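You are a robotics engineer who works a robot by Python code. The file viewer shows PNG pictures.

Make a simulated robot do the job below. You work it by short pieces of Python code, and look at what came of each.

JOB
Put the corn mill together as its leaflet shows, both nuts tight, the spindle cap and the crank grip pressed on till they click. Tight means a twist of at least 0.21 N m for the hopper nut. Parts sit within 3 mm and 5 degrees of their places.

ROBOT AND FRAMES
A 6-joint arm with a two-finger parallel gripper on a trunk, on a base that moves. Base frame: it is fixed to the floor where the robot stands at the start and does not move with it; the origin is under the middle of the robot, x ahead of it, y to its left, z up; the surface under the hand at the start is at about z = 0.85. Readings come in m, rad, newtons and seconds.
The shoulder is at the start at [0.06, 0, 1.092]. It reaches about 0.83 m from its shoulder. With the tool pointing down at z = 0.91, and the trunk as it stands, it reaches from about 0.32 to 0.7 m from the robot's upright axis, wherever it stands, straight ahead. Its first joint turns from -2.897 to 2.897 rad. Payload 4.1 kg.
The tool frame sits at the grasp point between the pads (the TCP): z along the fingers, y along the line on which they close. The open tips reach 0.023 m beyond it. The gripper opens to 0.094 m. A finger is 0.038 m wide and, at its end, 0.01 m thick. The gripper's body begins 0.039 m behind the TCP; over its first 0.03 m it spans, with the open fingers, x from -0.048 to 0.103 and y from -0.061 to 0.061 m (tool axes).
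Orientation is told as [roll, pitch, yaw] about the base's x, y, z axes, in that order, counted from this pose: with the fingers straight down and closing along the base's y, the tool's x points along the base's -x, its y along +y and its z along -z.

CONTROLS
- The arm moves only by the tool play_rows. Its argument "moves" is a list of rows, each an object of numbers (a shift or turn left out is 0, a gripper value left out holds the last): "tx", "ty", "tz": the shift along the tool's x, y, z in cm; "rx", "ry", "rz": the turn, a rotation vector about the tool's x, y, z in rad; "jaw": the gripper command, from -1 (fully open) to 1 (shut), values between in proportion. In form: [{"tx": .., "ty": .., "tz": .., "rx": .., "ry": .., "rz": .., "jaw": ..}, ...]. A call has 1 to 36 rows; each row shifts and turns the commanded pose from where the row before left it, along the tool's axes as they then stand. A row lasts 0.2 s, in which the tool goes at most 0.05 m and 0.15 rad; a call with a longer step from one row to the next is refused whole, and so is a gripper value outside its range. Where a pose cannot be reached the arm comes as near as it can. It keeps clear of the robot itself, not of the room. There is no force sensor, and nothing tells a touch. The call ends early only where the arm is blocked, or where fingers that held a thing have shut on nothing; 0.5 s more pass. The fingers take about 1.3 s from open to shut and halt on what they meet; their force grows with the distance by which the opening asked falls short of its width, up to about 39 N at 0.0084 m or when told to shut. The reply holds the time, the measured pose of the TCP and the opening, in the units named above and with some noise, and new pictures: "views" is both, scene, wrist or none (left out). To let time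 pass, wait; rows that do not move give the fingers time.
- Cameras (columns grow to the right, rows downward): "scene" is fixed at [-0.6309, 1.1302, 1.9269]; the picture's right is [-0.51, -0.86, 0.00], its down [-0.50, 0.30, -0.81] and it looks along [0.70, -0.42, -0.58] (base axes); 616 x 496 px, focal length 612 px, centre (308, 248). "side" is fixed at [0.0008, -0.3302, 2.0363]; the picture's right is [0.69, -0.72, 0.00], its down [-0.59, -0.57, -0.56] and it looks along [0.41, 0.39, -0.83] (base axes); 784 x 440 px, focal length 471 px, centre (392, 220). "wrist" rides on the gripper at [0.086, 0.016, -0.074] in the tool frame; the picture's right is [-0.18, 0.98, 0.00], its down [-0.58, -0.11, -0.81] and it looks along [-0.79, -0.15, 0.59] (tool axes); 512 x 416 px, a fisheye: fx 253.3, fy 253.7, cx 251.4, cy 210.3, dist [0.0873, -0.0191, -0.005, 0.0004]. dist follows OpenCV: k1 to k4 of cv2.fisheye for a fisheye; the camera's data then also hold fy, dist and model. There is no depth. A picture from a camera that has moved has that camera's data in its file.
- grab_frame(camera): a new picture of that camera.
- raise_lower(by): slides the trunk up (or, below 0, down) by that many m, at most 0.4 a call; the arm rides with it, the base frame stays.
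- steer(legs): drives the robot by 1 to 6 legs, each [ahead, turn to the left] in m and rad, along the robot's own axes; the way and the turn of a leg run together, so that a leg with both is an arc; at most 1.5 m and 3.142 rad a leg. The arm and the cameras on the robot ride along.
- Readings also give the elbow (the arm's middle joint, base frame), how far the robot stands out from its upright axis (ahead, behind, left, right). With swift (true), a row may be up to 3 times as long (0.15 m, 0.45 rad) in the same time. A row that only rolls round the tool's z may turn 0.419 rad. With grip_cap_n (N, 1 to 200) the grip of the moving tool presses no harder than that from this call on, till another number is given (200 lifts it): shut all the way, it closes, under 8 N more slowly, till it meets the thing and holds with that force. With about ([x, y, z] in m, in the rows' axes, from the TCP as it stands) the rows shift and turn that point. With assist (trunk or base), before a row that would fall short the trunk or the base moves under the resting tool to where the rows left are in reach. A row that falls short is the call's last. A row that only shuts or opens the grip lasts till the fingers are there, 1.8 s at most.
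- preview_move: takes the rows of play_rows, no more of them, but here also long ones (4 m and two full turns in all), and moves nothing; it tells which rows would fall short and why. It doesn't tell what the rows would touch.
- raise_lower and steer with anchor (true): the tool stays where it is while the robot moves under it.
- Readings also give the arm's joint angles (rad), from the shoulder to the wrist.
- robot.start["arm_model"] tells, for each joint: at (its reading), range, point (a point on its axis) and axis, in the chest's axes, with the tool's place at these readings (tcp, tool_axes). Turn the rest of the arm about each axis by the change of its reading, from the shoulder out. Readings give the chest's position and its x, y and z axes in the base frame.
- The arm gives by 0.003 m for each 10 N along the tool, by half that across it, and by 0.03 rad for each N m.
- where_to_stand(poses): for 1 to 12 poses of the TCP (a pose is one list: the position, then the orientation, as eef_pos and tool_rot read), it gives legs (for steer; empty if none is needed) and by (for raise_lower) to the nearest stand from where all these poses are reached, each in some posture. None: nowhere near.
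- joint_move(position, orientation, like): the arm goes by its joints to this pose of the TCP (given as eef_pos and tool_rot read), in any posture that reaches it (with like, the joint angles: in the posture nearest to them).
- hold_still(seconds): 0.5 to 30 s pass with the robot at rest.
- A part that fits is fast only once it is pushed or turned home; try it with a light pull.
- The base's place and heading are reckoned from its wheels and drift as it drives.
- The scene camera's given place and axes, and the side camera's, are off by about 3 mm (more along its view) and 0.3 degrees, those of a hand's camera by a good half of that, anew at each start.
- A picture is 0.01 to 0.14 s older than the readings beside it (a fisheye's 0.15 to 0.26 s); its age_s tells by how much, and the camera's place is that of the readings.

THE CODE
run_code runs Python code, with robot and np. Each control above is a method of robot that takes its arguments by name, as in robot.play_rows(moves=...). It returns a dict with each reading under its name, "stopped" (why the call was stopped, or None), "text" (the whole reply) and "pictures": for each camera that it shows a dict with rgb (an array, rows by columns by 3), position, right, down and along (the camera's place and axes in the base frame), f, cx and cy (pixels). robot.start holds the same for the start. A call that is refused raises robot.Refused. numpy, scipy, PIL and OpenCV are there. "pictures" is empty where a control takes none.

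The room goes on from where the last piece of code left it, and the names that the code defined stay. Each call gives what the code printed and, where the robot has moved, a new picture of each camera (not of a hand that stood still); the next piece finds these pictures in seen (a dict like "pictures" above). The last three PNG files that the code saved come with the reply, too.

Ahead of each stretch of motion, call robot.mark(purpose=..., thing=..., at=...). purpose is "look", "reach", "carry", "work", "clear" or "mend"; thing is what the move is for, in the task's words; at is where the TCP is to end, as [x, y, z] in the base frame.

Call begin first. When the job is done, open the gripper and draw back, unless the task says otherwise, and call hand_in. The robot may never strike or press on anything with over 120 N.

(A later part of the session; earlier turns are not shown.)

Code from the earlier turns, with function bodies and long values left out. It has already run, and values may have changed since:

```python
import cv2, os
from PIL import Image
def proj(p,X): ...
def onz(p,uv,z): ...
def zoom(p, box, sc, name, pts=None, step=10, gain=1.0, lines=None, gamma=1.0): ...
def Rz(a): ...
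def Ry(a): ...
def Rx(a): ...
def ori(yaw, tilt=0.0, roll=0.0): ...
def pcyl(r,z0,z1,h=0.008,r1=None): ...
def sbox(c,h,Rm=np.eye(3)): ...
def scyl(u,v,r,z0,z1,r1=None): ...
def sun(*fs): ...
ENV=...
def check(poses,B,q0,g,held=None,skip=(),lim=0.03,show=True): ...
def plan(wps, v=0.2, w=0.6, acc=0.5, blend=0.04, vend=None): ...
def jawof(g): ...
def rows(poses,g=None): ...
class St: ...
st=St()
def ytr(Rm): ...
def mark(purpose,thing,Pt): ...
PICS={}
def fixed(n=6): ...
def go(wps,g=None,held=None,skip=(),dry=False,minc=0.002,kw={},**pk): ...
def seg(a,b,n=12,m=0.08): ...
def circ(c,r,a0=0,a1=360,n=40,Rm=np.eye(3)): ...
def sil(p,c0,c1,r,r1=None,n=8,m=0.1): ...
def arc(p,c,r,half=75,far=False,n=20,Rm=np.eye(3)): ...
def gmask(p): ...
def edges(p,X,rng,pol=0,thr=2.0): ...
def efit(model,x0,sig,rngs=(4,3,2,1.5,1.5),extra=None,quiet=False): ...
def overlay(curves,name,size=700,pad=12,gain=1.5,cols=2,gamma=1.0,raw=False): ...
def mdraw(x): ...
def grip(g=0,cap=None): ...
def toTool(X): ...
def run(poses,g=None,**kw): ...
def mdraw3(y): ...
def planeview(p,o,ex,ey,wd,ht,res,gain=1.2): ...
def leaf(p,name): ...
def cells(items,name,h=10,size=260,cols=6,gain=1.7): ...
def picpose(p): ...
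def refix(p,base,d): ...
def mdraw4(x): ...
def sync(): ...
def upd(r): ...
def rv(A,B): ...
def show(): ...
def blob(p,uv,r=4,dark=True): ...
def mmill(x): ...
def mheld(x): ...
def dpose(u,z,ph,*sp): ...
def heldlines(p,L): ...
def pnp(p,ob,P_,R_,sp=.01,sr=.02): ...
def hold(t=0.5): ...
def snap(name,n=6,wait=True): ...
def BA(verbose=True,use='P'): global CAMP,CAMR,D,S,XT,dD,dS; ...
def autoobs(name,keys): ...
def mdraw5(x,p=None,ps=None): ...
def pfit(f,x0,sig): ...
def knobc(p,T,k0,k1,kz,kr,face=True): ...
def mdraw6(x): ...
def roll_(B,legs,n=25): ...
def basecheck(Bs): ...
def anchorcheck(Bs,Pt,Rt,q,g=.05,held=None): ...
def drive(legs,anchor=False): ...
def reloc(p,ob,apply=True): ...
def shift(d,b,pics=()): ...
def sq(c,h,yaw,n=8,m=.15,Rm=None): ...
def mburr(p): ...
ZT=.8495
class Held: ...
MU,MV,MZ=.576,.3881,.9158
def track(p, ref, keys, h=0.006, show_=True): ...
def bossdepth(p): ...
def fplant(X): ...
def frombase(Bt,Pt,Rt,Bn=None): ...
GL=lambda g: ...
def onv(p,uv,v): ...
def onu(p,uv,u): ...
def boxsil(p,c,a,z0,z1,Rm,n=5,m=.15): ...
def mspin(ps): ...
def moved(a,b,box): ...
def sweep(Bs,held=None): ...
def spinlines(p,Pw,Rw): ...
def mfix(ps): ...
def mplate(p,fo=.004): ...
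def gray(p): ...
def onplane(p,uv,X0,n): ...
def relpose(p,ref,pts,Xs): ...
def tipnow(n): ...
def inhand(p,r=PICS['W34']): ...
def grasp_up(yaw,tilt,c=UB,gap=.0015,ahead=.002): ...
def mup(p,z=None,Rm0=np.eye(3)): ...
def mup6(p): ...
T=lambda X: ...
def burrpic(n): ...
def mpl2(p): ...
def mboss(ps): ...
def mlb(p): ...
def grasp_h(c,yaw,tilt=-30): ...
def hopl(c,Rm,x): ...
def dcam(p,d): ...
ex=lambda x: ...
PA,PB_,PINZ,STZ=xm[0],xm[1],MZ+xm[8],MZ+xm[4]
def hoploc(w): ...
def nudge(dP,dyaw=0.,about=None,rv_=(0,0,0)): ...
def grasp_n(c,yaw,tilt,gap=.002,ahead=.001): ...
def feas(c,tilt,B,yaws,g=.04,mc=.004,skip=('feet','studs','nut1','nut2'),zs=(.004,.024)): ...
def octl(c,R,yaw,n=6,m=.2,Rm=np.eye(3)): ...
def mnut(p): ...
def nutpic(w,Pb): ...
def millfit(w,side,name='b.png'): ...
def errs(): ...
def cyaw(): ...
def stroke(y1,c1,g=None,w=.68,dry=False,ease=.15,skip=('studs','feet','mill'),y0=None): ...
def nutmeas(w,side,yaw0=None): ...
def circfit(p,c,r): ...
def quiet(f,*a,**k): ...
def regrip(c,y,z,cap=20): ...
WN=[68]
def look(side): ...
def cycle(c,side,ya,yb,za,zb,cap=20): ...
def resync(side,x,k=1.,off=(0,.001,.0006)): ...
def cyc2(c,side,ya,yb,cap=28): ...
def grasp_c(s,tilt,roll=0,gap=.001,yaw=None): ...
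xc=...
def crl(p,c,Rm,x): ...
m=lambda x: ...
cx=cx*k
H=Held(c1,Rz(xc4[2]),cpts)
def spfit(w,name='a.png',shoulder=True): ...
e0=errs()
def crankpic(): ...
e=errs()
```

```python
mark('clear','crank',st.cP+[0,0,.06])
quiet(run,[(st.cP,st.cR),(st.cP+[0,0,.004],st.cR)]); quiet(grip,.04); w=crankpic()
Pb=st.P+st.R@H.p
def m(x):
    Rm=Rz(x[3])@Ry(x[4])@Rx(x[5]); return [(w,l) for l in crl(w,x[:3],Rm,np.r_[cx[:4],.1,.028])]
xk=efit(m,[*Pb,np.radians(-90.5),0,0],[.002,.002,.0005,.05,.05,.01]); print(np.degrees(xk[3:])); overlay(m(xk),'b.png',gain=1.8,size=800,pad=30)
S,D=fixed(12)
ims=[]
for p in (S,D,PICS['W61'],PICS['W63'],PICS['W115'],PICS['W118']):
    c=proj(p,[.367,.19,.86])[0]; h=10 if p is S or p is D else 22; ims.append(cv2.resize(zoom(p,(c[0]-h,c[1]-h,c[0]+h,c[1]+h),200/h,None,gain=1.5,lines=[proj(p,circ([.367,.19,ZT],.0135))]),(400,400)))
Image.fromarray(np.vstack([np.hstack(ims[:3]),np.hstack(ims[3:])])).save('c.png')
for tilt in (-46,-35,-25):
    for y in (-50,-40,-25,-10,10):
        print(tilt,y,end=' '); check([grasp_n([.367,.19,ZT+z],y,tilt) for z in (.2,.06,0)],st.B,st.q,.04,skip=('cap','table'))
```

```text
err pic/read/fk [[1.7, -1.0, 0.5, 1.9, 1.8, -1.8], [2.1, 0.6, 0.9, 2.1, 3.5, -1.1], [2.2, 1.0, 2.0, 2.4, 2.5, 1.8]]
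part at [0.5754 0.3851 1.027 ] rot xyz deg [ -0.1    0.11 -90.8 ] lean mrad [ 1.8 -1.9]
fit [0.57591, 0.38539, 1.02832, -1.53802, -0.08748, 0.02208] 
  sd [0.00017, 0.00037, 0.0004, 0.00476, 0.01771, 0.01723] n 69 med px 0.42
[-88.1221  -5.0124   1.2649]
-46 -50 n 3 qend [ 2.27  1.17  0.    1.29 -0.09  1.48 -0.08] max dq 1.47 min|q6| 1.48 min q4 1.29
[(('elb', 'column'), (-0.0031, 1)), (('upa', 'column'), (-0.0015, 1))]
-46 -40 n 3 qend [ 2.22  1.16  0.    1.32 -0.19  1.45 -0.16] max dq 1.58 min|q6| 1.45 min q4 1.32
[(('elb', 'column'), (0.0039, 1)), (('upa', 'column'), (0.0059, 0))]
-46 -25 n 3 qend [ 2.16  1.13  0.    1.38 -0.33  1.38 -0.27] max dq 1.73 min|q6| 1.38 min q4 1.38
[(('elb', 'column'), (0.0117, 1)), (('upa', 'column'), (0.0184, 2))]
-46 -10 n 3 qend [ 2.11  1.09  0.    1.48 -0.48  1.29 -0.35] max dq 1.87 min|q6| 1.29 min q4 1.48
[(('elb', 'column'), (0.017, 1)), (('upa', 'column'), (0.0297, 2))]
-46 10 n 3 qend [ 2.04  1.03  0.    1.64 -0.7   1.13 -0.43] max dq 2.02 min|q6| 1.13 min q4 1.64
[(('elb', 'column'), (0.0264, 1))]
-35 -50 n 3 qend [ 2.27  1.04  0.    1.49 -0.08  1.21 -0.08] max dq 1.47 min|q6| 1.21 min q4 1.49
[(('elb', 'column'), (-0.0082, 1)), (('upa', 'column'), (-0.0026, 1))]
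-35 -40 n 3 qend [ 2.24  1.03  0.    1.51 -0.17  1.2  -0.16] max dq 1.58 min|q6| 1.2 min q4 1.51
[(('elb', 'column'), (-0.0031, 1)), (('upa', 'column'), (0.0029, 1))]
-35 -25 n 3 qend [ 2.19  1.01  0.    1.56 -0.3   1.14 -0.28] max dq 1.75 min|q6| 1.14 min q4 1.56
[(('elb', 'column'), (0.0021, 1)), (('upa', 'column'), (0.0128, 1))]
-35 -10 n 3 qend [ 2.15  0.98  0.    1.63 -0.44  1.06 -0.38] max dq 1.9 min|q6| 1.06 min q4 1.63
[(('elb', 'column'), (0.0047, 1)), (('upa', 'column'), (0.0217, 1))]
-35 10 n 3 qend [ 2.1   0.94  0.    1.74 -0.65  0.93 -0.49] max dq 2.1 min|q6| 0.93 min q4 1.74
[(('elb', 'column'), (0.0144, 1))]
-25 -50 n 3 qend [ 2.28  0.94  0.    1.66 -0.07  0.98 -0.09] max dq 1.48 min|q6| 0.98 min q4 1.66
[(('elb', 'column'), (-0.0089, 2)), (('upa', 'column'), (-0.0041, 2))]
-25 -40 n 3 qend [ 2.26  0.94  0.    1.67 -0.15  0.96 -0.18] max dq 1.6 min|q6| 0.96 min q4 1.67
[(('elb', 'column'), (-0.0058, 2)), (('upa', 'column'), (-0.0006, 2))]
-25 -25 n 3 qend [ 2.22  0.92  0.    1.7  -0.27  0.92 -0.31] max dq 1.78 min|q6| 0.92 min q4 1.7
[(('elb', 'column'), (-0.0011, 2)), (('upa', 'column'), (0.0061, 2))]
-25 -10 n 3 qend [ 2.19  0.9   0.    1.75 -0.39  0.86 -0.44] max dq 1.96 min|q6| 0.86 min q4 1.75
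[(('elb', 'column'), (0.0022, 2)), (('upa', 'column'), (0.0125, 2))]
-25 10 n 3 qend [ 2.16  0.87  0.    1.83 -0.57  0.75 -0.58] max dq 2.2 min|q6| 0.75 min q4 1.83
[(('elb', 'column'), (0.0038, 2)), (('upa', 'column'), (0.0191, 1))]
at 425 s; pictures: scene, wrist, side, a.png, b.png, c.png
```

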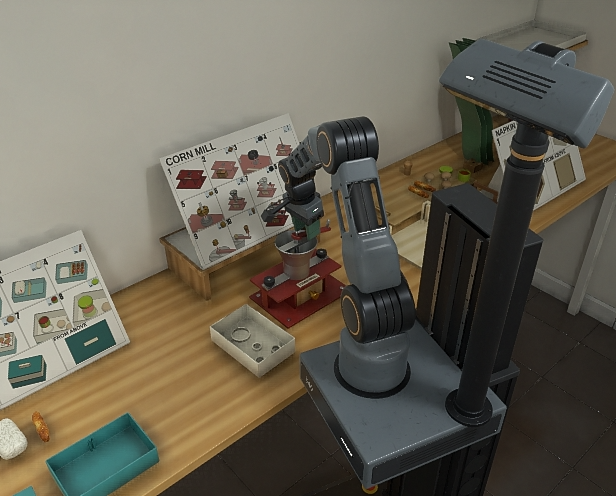

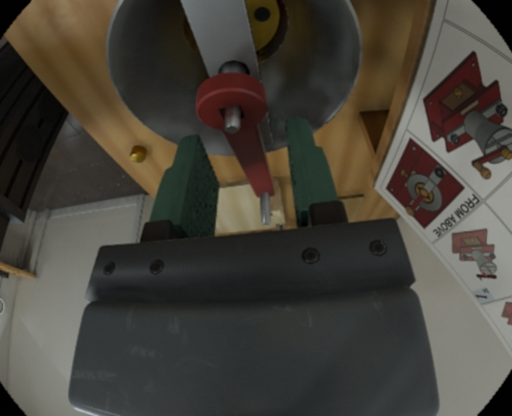

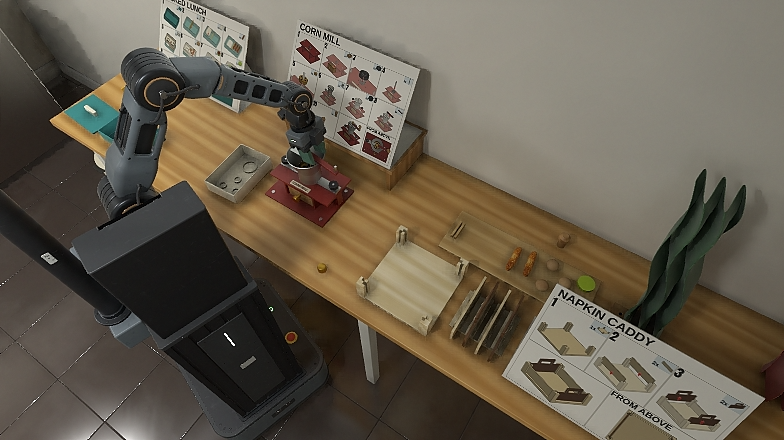

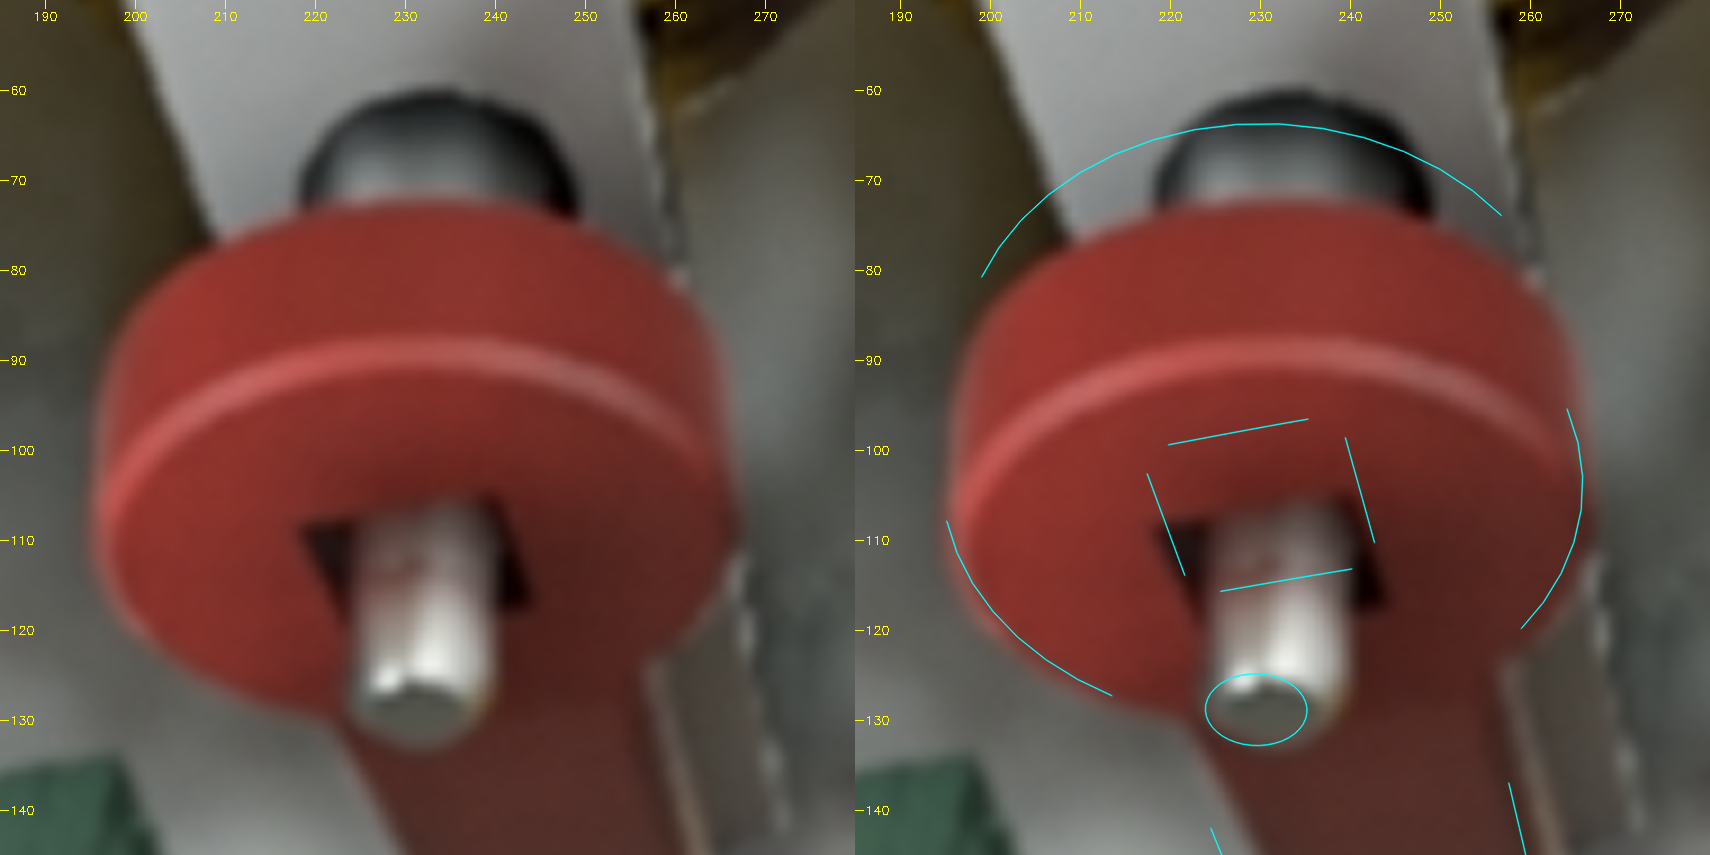

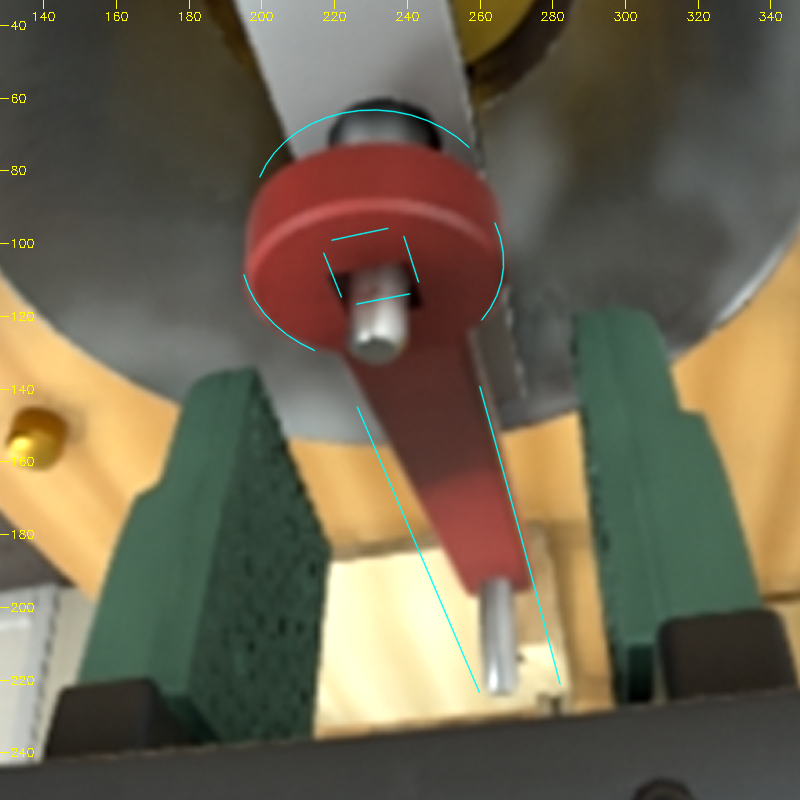

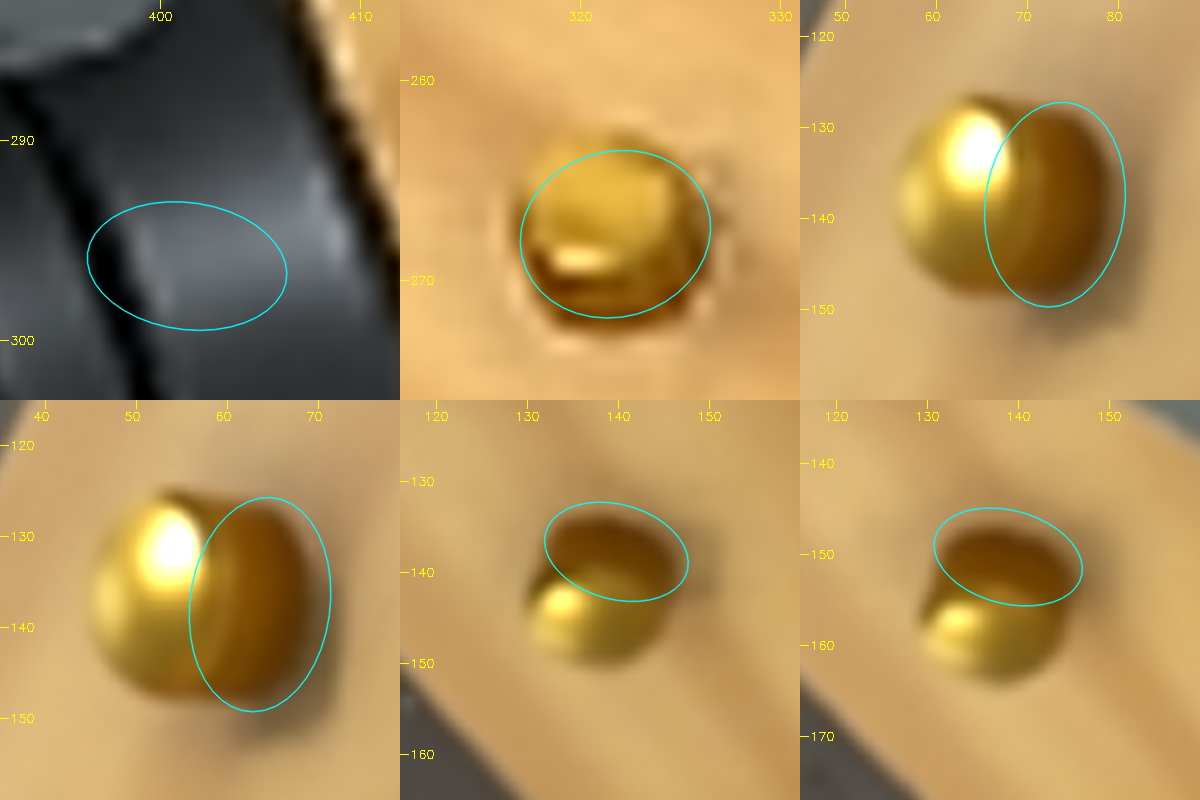

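```python
def crm(x,p,L=None):
    Rm=Rz(x[3])@Ry(x[4])@Rx(x[5]); c=np.array(x[:3]); A=lambda *X:c+Rm@np.array(X,float)
    return [(p,l) for l in crl(p,c,Rm,np.r_[cx[:4],x[6],.026])+[circ(A(0,0,cx[0]-.0008),cx[1],130,230,14,Rm),seg(A(x[7],-cx[3],cx[0]),A(x[7],cx[3],cx[0]),6,.02)[[0,1,4,5]]]]
# pin length and place from the level pictures
p0=PICS['W112']; c0=np.array([xc[0],xc[1],ZT-.0013]); 
for nm,uv in (('pin base near',(262.0,181.0)),('end',(262.5,187.3))): print(nm,(onz(p0,uv,ZT+.0074)-onz(p0,(233.8,74),ZT+.0074))@Rz(xc[2]))
Rk=lambda x:Rz(x[3])@Ry(x[4])@Rx(x[5])
a=cx[2]; h=cx[0]
xk=pfit(lambda x:[(w,x[:3]+Rk(x)@l,uv) for l,uv in (((-a,-a,h),(218,108.7)),((-a,a,h),(239.7,105)),((a,a,h),(244.3,117.5)),((.113,0,h),(265.5,195.7)),((-cx[1],0,0),(223.5,73.0)))],[*Pb,np.radians(-90.5),.25,0],[.002,.002,.002,.05,.2,.02]); print(np.degrees(xk[3:]))
m=lambda x:crm(x,w); xk=efit(m,[*xk,.106,.113],[.002,.002,.002,.05,.1,.02,.001,.001]); print(np.degrees(xk[3:6])); overlay(m(xk),'b.png',gain=1.8,size=800,pad=20)
ims=[]
for p in (S,D):
    c=proj(p,[MU,MV-.05,1.03])[0]; ims.append(zoom(p,(c[0]-35,c[1]-35,c[0]+35,c[1]+35),10,None,gain=1.3))
Image.fromarray(np.hstack([cv2.resize(i,(700,700)) for i in ims])).save('c.png')
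```

```text
pin base near [0.1056 0.0001 0.    ]
end [ 0.1159 -0.0008  0.    ]
pfit [ 0.5754  0.3834  1.0271 -1.5835  0.2141  0.0231] sd [0.0002 0.0007 0.0009 0.0037 0.0054 0.0145] res [ 0.3 -0.2  0.4  0.1  0.1  0.1 -0.1  0.  -0.7  0. ]
[-90.7302  12.2658   1.3239]
fit [0.57563, 0.38435, 1.02787, -1.57869, 0.21385, 0.02531, 0.106, 0.11306] 
  sd [0.00012, 0.00026, 0.00032, 0.0017, 0.00404, 0.00797, 0.001, 0.00094] n 123 med px 0.36
[-90.4521  12.2529   1.45  ]
at 425 s; pictures: b.png, c.png
```

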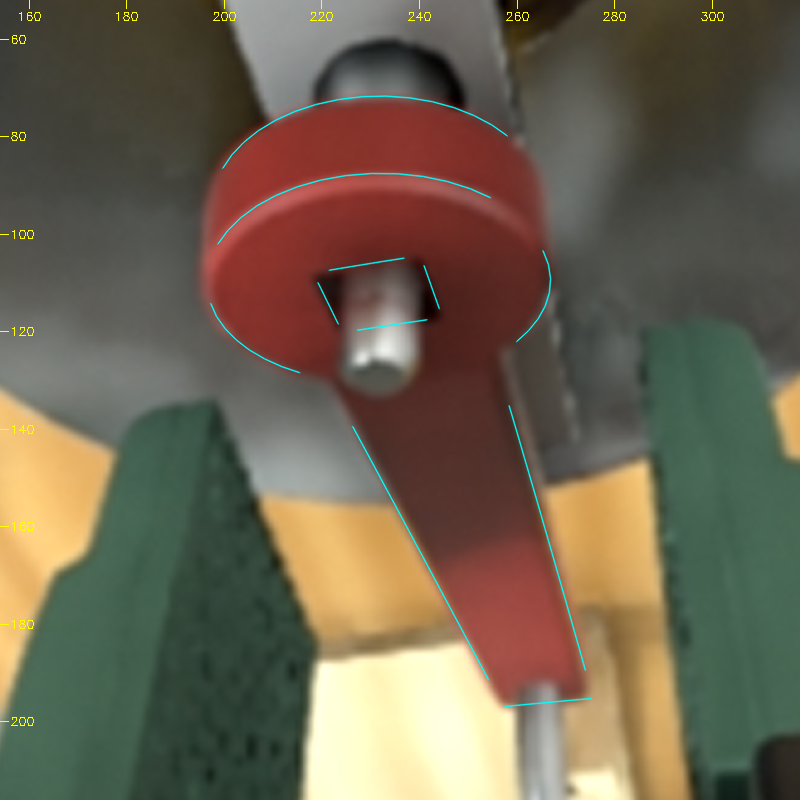

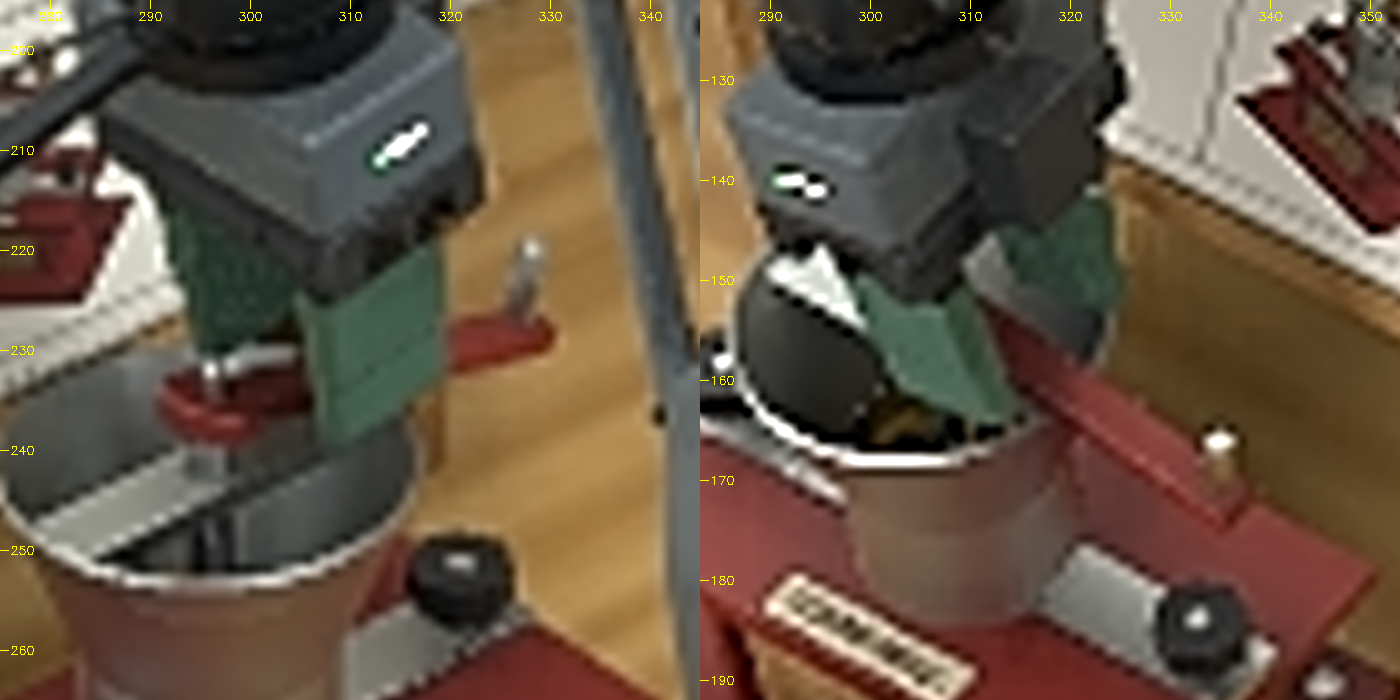

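```python
wk=w; xs=spfit(w,'c.png',False); print('pin',onz(w,(231.6,129.2),xs[2]+.1305),xs[:2])
Rc_=Rk(xk); ENV['crank']=sun(sbox(xk[:3]+Rc_@[.05,0,.0045],[.065,.0075,.0045],Rc_),scyl(MU,MV,.014,1.025,1.04),sbox(xk[:3]+Rc_@[.11,0,.022],[.004,.004,.016],Rc_))
cp=np.array([.366,.188,ZT]); Pg,Rg=grasp_n(cp,-12,-46)
wp=[(st.cP+[0,0,.06],st.cR,.12),([.44,.25,1.09],ori(-45,-32),.2),(Pg+[0,0,.1],Rg,.2),(Pg+[0,0,.045],Rg,.12)]
pk=dict(blend=[.025,.08,.04],v=.2,w=.65)
ps=go(wp,dry=True,**pk)
print(robot.preview_move(moves=rows(ps)+rows([ps[-1],(Pg,Rg)]))['text'])
```

```text
fit [0.57633, 0.38443, 0.91671, -0.001, 0.0, 0.1125, 0.00222] 
  sd [5e-05, 0.0001, 9e-05, 0.0005, 0.0005, 0.0015, 0.00254] n 59 med px 0.17
hub - spindle mm [ 0.1   0.64 -2.26]
pin [0.5759 0.3841 1.0472] [0.5763 0.3844]
n 21 qend [ 2.12  0.99  0.    1.52 -0.46  1.35 -0.37] max dq 0.2 min|q6| 0.81 min q4 1.52
[(('elb', 'column'), (0.0107, 17)), (('fing', 'crank'), (0.011, 0)), (('fing', 'hopper'), (0.0112, 0)), (('fing', 'spindle'), (0.0189, 0)), (('fing', 'cap'), (0.0246, 20)), (('upa', 'column'), (0.0274, 20))]
every row is in reach
at 425 s; pictures: scene, wrist, side, c.png
```

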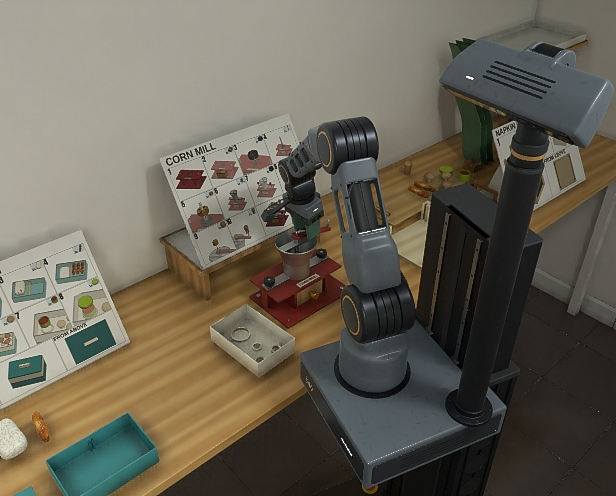

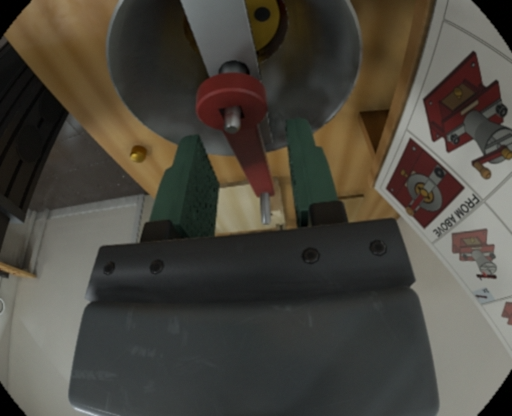

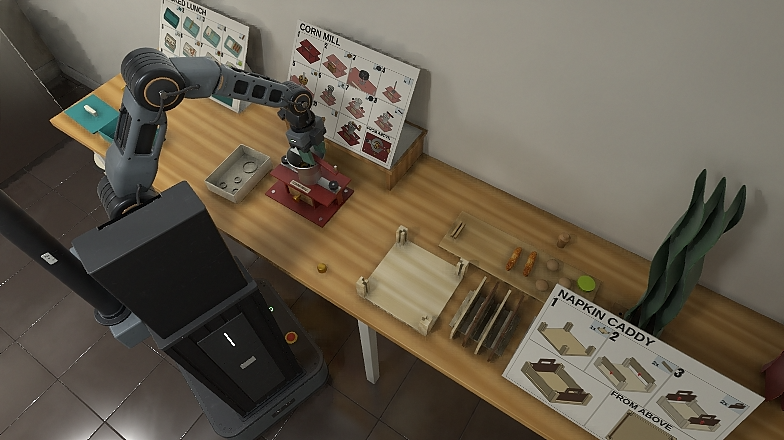

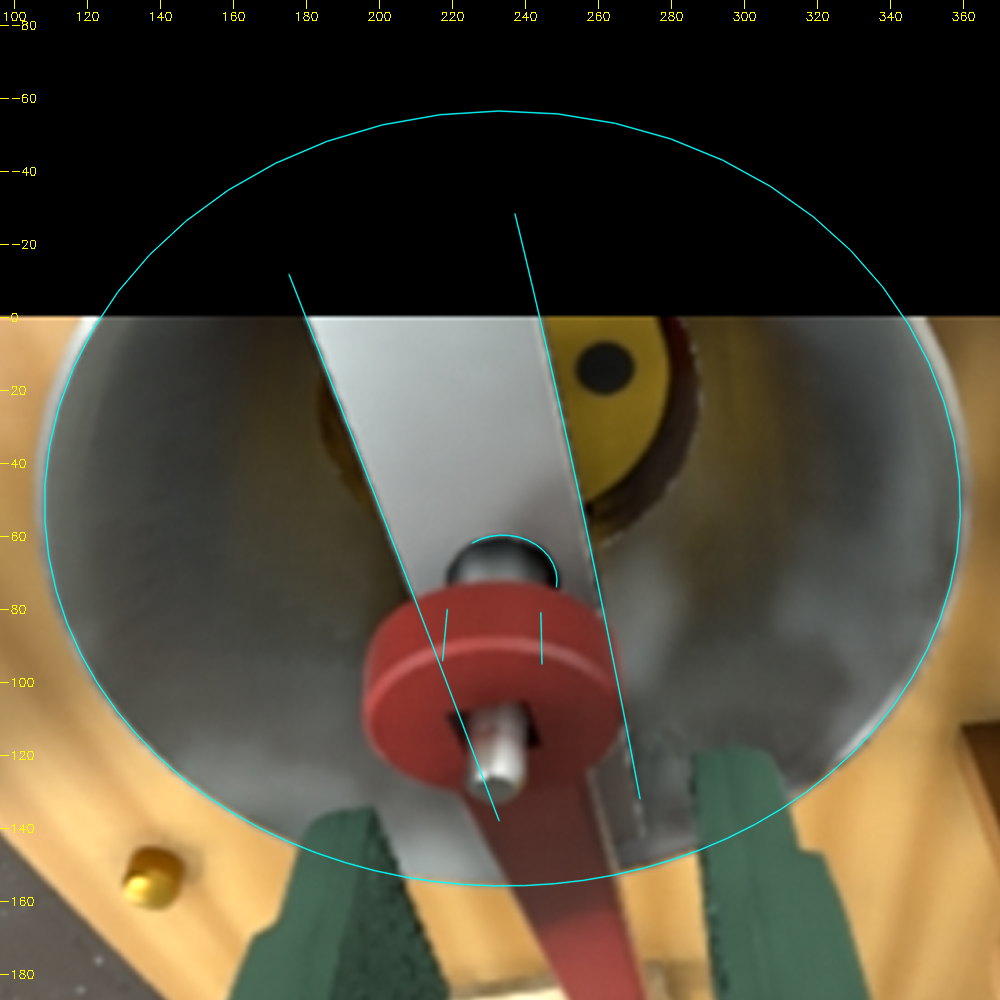

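```python
mark('reach','spindle cap',Pg)
go(wp,**pk)
w=snap('W121'); WN[0]=122; show()
c=proj(w,cp+[0,0,.014])[0]; zoom(w,(c[0]-35,c[1]-35,c[0]+35,c[1]+35),10,'a.png',gain=1.4,lines=[proj(w,circ(cp+[0,0,.014],.012))])
S,D=fixed(12); ims=[]
for p in (S,D):
    c=proj(p,[MU,MV-.03,1.0])[0]; ims.append(zoom(p,(c[0]-40,c[1]-40,c[0]+40,c[1]+40),10,None,gain=1.3))
Image.fromarray(np.hstack([cv2.resize(i,(700,700)) for i in ims])).save('c.png')
```

```text
n 21 qend [ 2.12  0.99  0.    1.52 -0.46  1.35 -0.37] max dq 0.2 min|q6| 0.81 min q4 1.52
[(('elb', 'column'), (0.0107, 17)), (('fing', 'crank'), (0.011, 0)), (('fing', 'hopper'), (0.0112, 0)), (('fing', 'spindle'), (0.0189, 0)), (('fing', 'cap'), (0.0246, 20)), (('upa', 'column'), (0.0274, 20))]
t 429.4 stopped None P [0.3713 0.1868 0.9281] ytr [-12.07 -46.21   0.07] g 0.0404 q [ 2.114  0.986  0.     1.51  -0.454  1.368 -0.374] B [0.1401 0.4861 1.2695 1.156 ]
  pic-cmd mm [ 1.  -0.3  1.9] mrad [ 1.6  3.3 -2.2]  pic-read mm [-1.5 -0.4  0.8] [ 1.2 -1.9 -2.9]
t 429.9 stopped None P [0.3713 0.1868 0.928 ] ytr [-12.05 -46.16   0.08] g 0.0404 q [ 2.114  0.984  0.     1.51  -0.452  1.367 -0.374] B [0.14   0.486  1.2695 1.156 ]
  pic-cmd mm [ 1.  -0.3  1.8] mrad [ 1.5  2.5 -2. ]  pic-read mm [-1.6 -0.4  0.8] [ 1.3 -1.7 -3.6]
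at 430 s; pictures: scene, wrist, side, a.png, c.png
```

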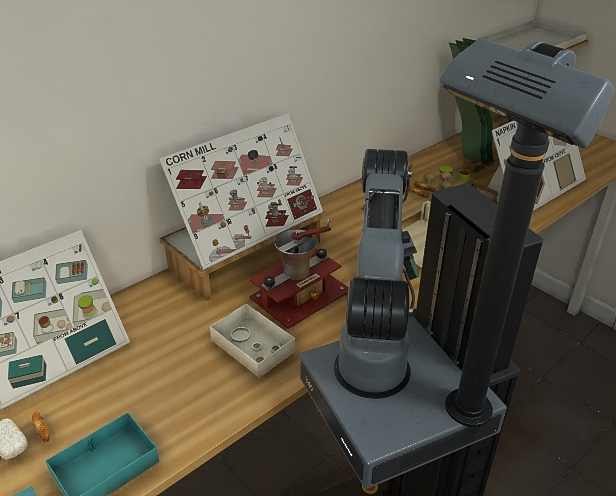

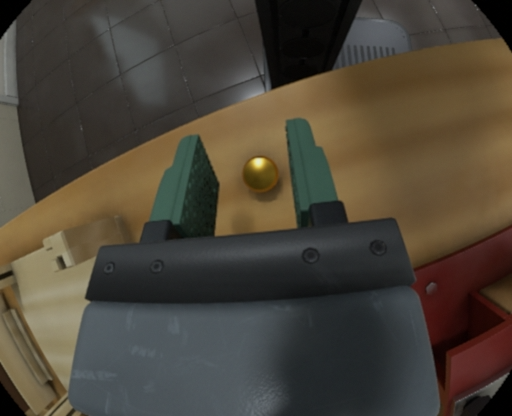

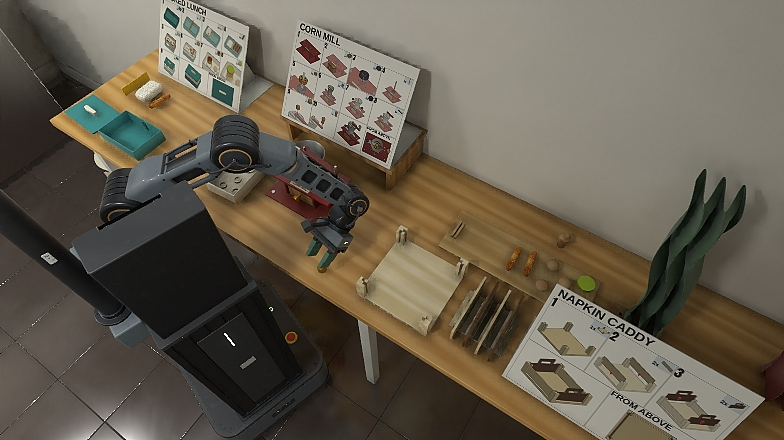

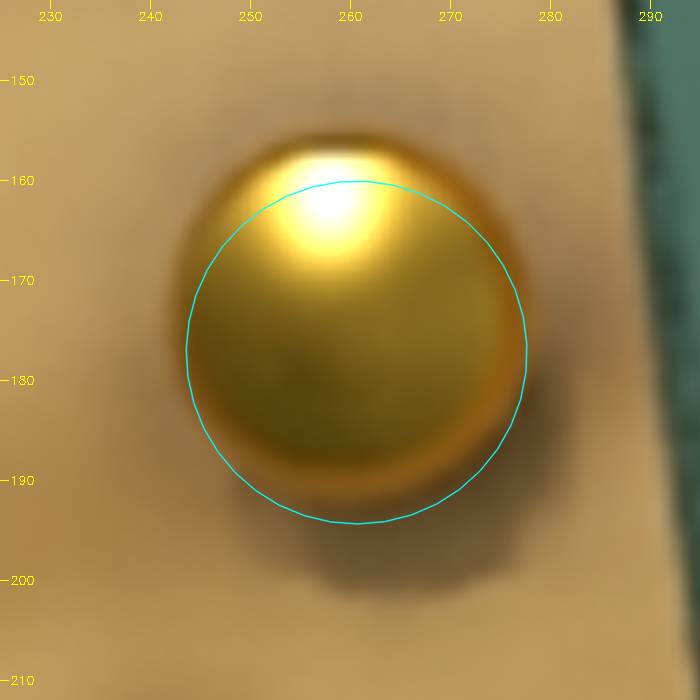

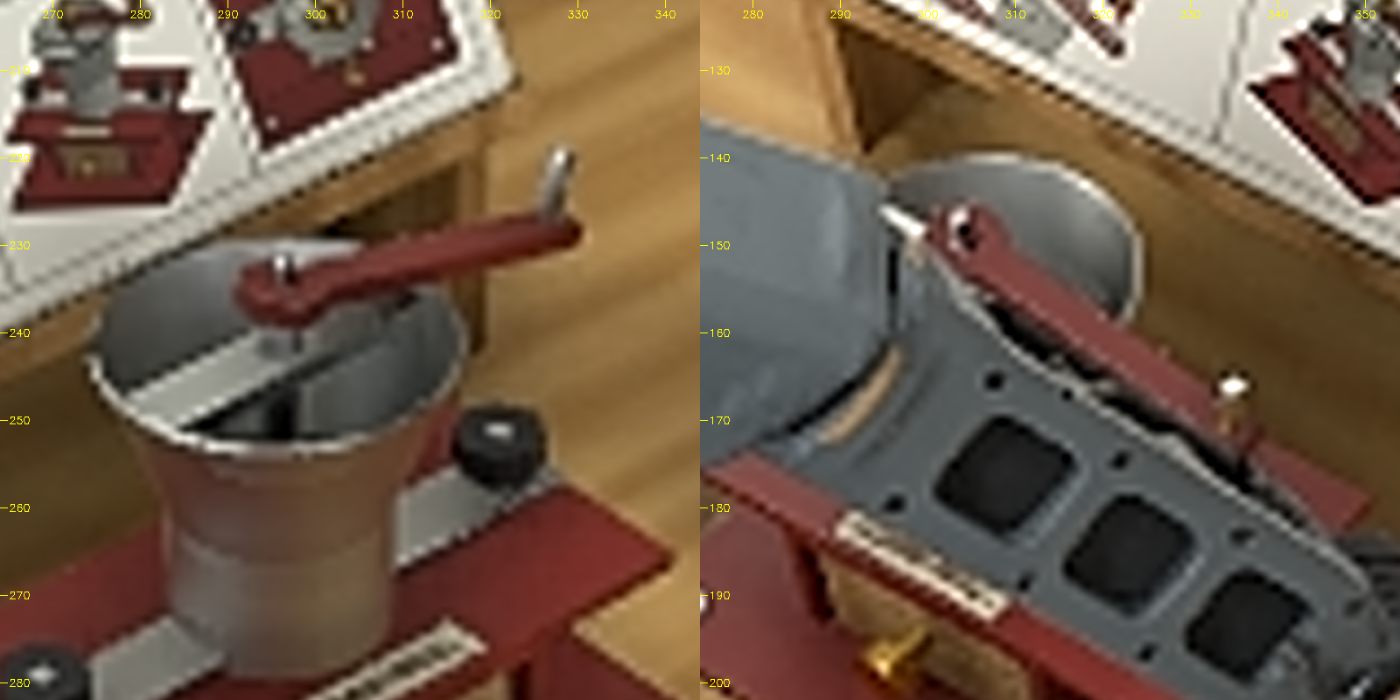

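```python
import inspect
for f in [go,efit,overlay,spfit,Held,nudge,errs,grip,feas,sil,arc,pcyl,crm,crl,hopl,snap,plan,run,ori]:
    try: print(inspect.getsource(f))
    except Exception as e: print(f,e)
zoom(w,(210,120,320,230),8,'a.png',gain=1.3)
```

```text
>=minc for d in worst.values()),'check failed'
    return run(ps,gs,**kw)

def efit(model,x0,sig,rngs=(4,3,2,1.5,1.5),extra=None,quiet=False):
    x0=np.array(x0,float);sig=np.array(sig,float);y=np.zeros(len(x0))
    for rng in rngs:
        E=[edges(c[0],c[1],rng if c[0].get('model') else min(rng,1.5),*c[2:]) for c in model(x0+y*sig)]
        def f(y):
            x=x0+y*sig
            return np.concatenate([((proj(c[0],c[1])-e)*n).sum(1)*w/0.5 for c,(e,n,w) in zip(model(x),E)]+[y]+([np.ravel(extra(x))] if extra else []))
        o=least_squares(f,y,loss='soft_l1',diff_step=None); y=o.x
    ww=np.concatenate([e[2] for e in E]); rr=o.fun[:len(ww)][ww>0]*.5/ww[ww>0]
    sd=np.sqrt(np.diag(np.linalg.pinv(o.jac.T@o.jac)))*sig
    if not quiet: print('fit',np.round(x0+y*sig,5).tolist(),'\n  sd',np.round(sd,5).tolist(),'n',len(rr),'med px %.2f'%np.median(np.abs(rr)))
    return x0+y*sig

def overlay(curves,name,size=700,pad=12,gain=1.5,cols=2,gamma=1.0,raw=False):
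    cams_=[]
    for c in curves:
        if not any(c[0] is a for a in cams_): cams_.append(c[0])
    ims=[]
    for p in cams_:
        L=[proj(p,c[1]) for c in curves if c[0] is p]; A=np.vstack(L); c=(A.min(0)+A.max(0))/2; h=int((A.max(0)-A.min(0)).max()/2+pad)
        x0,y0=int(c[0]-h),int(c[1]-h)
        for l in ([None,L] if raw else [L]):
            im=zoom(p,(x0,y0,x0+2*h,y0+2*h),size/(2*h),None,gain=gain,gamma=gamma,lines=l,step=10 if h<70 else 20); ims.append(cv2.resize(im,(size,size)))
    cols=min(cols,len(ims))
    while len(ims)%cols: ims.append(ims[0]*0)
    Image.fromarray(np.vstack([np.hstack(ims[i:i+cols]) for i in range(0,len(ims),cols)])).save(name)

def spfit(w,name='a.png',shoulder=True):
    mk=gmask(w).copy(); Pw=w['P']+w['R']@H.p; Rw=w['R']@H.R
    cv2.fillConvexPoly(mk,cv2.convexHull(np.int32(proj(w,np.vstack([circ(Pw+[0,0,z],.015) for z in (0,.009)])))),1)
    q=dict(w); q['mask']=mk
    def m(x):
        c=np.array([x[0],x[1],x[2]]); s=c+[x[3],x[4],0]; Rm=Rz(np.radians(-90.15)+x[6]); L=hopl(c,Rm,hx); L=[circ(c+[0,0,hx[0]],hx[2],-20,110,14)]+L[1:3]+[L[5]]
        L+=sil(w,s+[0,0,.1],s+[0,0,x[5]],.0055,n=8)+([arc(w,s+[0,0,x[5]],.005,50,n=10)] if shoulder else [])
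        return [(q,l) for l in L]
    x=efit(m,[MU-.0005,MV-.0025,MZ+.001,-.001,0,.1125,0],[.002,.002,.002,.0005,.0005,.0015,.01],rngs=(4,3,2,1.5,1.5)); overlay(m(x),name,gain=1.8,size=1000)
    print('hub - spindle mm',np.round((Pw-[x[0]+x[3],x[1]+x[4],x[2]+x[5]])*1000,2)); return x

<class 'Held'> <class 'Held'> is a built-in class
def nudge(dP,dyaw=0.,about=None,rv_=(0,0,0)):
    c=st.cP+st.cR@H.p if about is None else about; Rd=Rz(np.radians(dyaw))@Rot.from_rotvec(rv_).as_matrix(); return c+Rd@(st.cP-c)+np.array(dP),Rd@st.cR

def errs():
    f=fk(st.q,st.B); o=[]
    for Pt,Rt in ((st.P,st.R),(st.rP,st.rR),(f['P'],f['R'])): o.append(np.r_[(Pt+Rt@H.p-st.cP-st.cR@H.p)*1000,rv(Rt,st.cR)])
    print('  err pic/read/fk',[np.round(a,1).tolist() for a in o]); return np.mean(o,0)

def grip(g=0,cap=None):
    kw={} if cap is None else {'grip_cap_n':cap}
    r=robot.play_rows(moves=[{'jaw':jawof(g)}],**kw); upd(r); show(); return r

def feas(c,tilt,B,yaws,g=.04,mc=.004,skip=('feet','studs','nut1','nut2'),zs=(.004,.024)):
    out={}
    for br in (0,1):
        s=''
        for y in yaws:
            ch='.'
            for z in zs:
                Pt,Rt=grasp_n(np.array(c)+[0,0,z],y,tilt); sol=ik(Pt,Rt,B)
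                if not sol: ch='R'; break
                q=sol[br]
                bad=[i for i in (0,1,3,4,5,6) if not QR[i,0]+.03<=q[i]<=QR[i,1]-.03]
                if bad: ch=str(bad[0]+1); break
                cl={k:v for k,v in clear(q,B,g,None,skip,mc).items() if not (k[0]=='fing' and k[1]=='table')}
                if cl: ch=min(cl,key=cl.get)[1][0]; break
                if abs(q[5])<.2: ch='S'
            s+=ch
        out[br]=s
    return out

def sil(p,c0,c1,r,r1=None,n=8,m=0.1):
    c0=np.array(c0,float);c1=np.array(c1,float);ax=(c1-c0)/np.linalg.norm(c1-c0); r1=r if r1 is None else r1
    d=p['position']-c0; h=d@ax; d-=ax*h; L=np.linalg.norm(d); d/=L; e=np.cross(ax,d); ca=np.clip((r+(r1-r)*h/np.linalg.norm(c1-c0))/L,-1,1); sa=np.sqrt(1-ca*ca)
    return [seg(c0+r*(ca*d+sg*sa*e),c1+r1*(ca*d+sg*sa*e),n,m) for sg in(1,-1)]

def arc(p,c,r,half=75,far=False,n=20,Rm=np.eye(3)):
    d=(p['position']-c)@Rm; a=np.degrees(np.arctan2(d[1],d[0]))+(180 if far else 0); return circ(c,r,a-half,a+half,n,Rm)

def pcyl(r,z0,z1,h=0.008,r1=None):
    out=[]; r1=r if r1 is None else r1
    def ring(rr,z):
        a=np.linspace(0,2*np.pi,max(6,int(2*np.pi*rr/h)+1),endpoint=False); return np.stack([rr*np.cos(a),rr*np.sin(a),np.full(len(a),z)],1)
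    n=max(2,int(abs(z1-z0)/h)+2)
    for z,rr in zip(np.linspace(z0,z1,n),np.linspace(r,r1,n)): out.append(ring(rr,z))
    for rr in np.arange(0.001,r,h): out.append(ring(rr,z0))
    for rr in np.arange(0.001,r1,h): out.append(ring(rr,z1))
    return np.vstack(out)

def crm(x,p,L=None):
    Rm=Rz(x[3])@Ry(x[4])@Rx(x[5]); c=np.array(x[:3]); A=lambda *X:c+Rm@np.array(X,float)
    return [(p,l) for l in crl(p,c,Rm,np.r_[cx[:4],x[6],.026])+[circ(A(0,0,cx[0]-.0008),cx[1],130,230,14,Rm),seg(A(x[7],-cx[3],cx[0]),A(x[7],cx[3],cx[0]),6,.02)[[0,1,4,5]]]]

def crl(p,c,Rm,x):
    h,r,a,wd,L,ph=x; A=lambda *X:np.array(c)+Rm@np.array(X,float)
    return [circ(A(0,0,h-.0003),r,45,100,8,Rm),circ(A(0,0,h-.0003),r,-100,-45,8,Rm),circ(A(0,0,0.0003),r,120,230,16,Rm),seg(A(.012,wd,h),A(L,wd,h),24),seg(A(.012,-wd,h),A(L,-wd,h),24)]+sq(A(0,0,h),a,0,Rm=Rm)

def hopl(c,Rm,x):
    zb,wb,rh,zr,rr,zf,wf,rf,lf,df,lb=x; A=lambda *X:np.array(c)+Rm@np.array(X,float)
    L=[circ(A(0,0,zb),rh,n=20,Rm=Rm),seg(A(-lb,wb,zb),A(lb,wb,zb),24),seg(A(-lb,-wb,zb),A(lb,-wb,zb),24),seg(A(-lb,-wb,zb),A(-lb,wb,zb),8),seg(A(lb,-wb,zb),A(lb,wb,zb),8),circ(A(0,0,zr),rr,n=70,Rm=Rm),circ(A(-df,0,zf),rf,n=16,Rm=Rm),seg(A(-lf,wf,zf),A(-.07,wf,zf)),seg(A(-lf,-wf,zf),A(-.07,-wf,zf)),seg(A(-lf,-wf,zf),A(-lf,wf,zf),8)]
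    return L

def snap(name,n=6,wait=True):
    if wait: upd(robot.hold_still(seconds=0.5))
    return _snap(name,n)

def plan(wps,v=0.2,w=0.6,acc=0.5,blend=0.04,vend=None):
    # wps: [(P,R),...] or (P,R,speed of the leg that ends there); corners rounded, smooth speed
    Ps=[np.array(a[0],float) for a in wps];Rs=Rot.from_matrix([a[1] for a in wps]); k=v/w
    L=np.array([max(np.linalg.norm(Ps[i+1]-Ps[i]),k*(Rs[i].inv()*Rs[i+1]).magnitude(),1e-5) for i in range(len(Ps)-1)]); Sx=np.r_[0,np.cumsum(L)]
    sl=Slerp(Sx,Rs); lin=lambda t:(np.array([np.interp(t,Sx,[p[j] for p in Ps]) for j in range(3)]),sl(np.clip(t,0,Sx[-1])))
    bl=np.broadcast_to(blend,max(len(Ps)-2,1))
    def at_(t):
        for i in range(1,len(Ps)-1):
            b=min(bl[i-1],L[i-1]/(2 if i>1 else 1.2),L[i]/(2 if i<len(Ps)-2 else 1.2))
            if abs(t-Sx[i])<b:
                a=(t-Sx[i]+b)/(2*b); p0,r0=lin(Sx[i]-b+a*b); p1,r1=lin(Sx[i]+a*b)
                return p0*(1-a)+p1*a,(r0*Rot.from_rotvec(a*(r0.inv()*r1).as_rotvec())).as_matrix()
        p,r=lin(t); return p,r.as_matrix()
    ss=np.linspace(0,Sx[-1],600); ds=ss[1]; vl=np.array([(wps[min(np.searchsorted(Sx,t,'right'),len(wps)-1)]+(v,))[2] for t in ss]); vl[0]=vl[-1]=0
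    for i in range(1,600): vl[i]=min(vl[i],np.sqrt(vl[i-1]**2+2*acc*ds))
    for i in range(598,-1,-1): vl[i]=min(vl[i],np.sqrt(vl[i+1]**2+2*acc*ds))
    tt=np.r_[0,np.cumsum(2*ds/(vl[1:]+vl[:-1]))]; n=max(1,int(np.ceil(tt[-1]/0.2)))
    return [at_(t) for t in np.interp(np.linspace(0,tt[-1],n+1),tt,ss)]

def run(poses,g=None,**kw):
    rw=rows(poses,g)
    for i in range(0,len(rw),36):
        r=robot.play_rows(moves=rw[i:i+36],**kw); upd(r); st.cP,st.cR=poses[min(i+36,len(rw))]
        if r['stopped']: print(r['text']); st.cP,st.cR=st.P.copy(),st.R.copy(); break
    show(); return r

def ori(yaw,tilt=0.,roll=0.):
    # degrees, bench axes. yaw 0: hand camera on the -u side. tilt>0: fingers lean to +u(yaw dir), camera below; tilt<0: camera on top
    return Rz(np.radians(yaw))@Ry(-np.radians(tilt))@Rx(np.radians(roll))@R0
at 430 s; pictures: a.png
```

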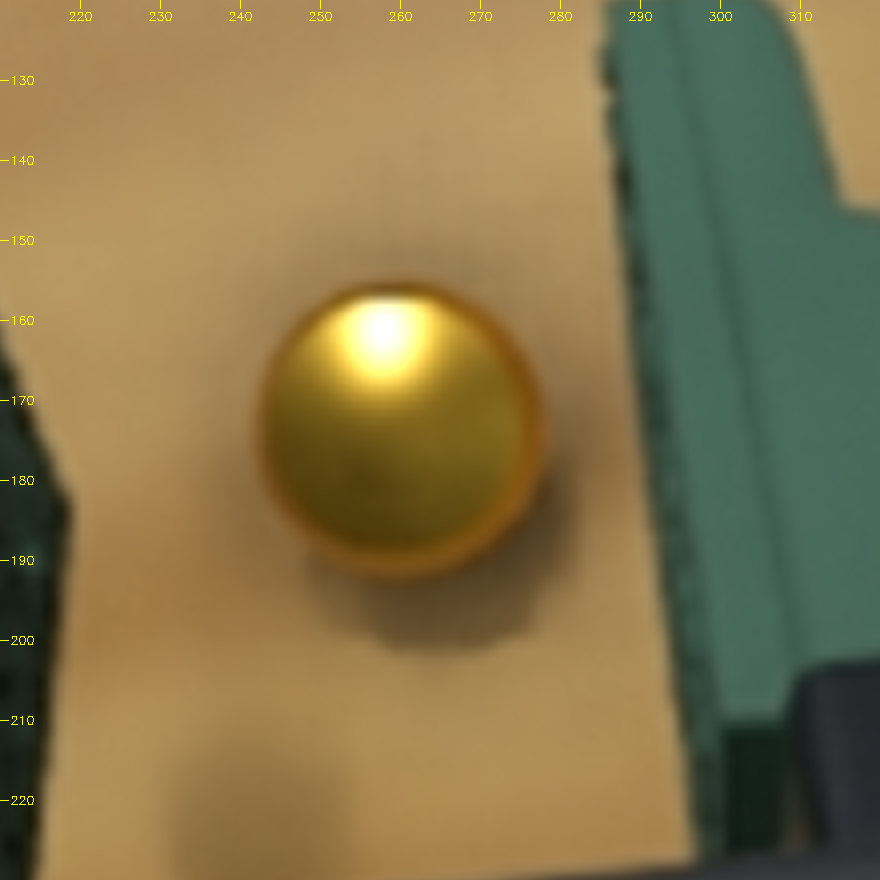

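```python
print(w['position'],w['along'])
m=lambda x:[(w,circ(np.array([x[0],x[1],ZT+.014]),x[2],n=40))]
c0=onz(w,(259.8,173.6),ZT+.014); xc=efit(m,[c0[0],c0[1],.0127],[.002,.002,.002]); overlay(m(xc),'a.png')
S,D=fixed(6)
ims=[]
for p in (S,D):
    a=proj(p,np.array([[xc[0],xc[1],ZT+.01]]))[0]; x0,y0=int(a[0]-20),int(a[1]-20)
    ims.append(zoom(p,(x0,y0,x0+40,y0+40),16,None,gain=1.3,lines=[proj(p,circ(np.array([xc[0],xc[1],ZT+z]),xc[2])) for z in (0,.014)]))
Image.fromarray(np.hstack(ims)).save('b.png')
Image.fromarray(w['rgb']).resize((1024,832)).save('c.png')
```

```text
[0.3691 0.2045 1.0409] [ 0.0933 -0.1683 -0.9813]
fit [0.36415, 0.18836, 0.01225] 
  sd [0.0001, 0.00013, 8e-05] n 37 med px 0.37
at 430 s; pictures: a.png, b.png, c.png
```

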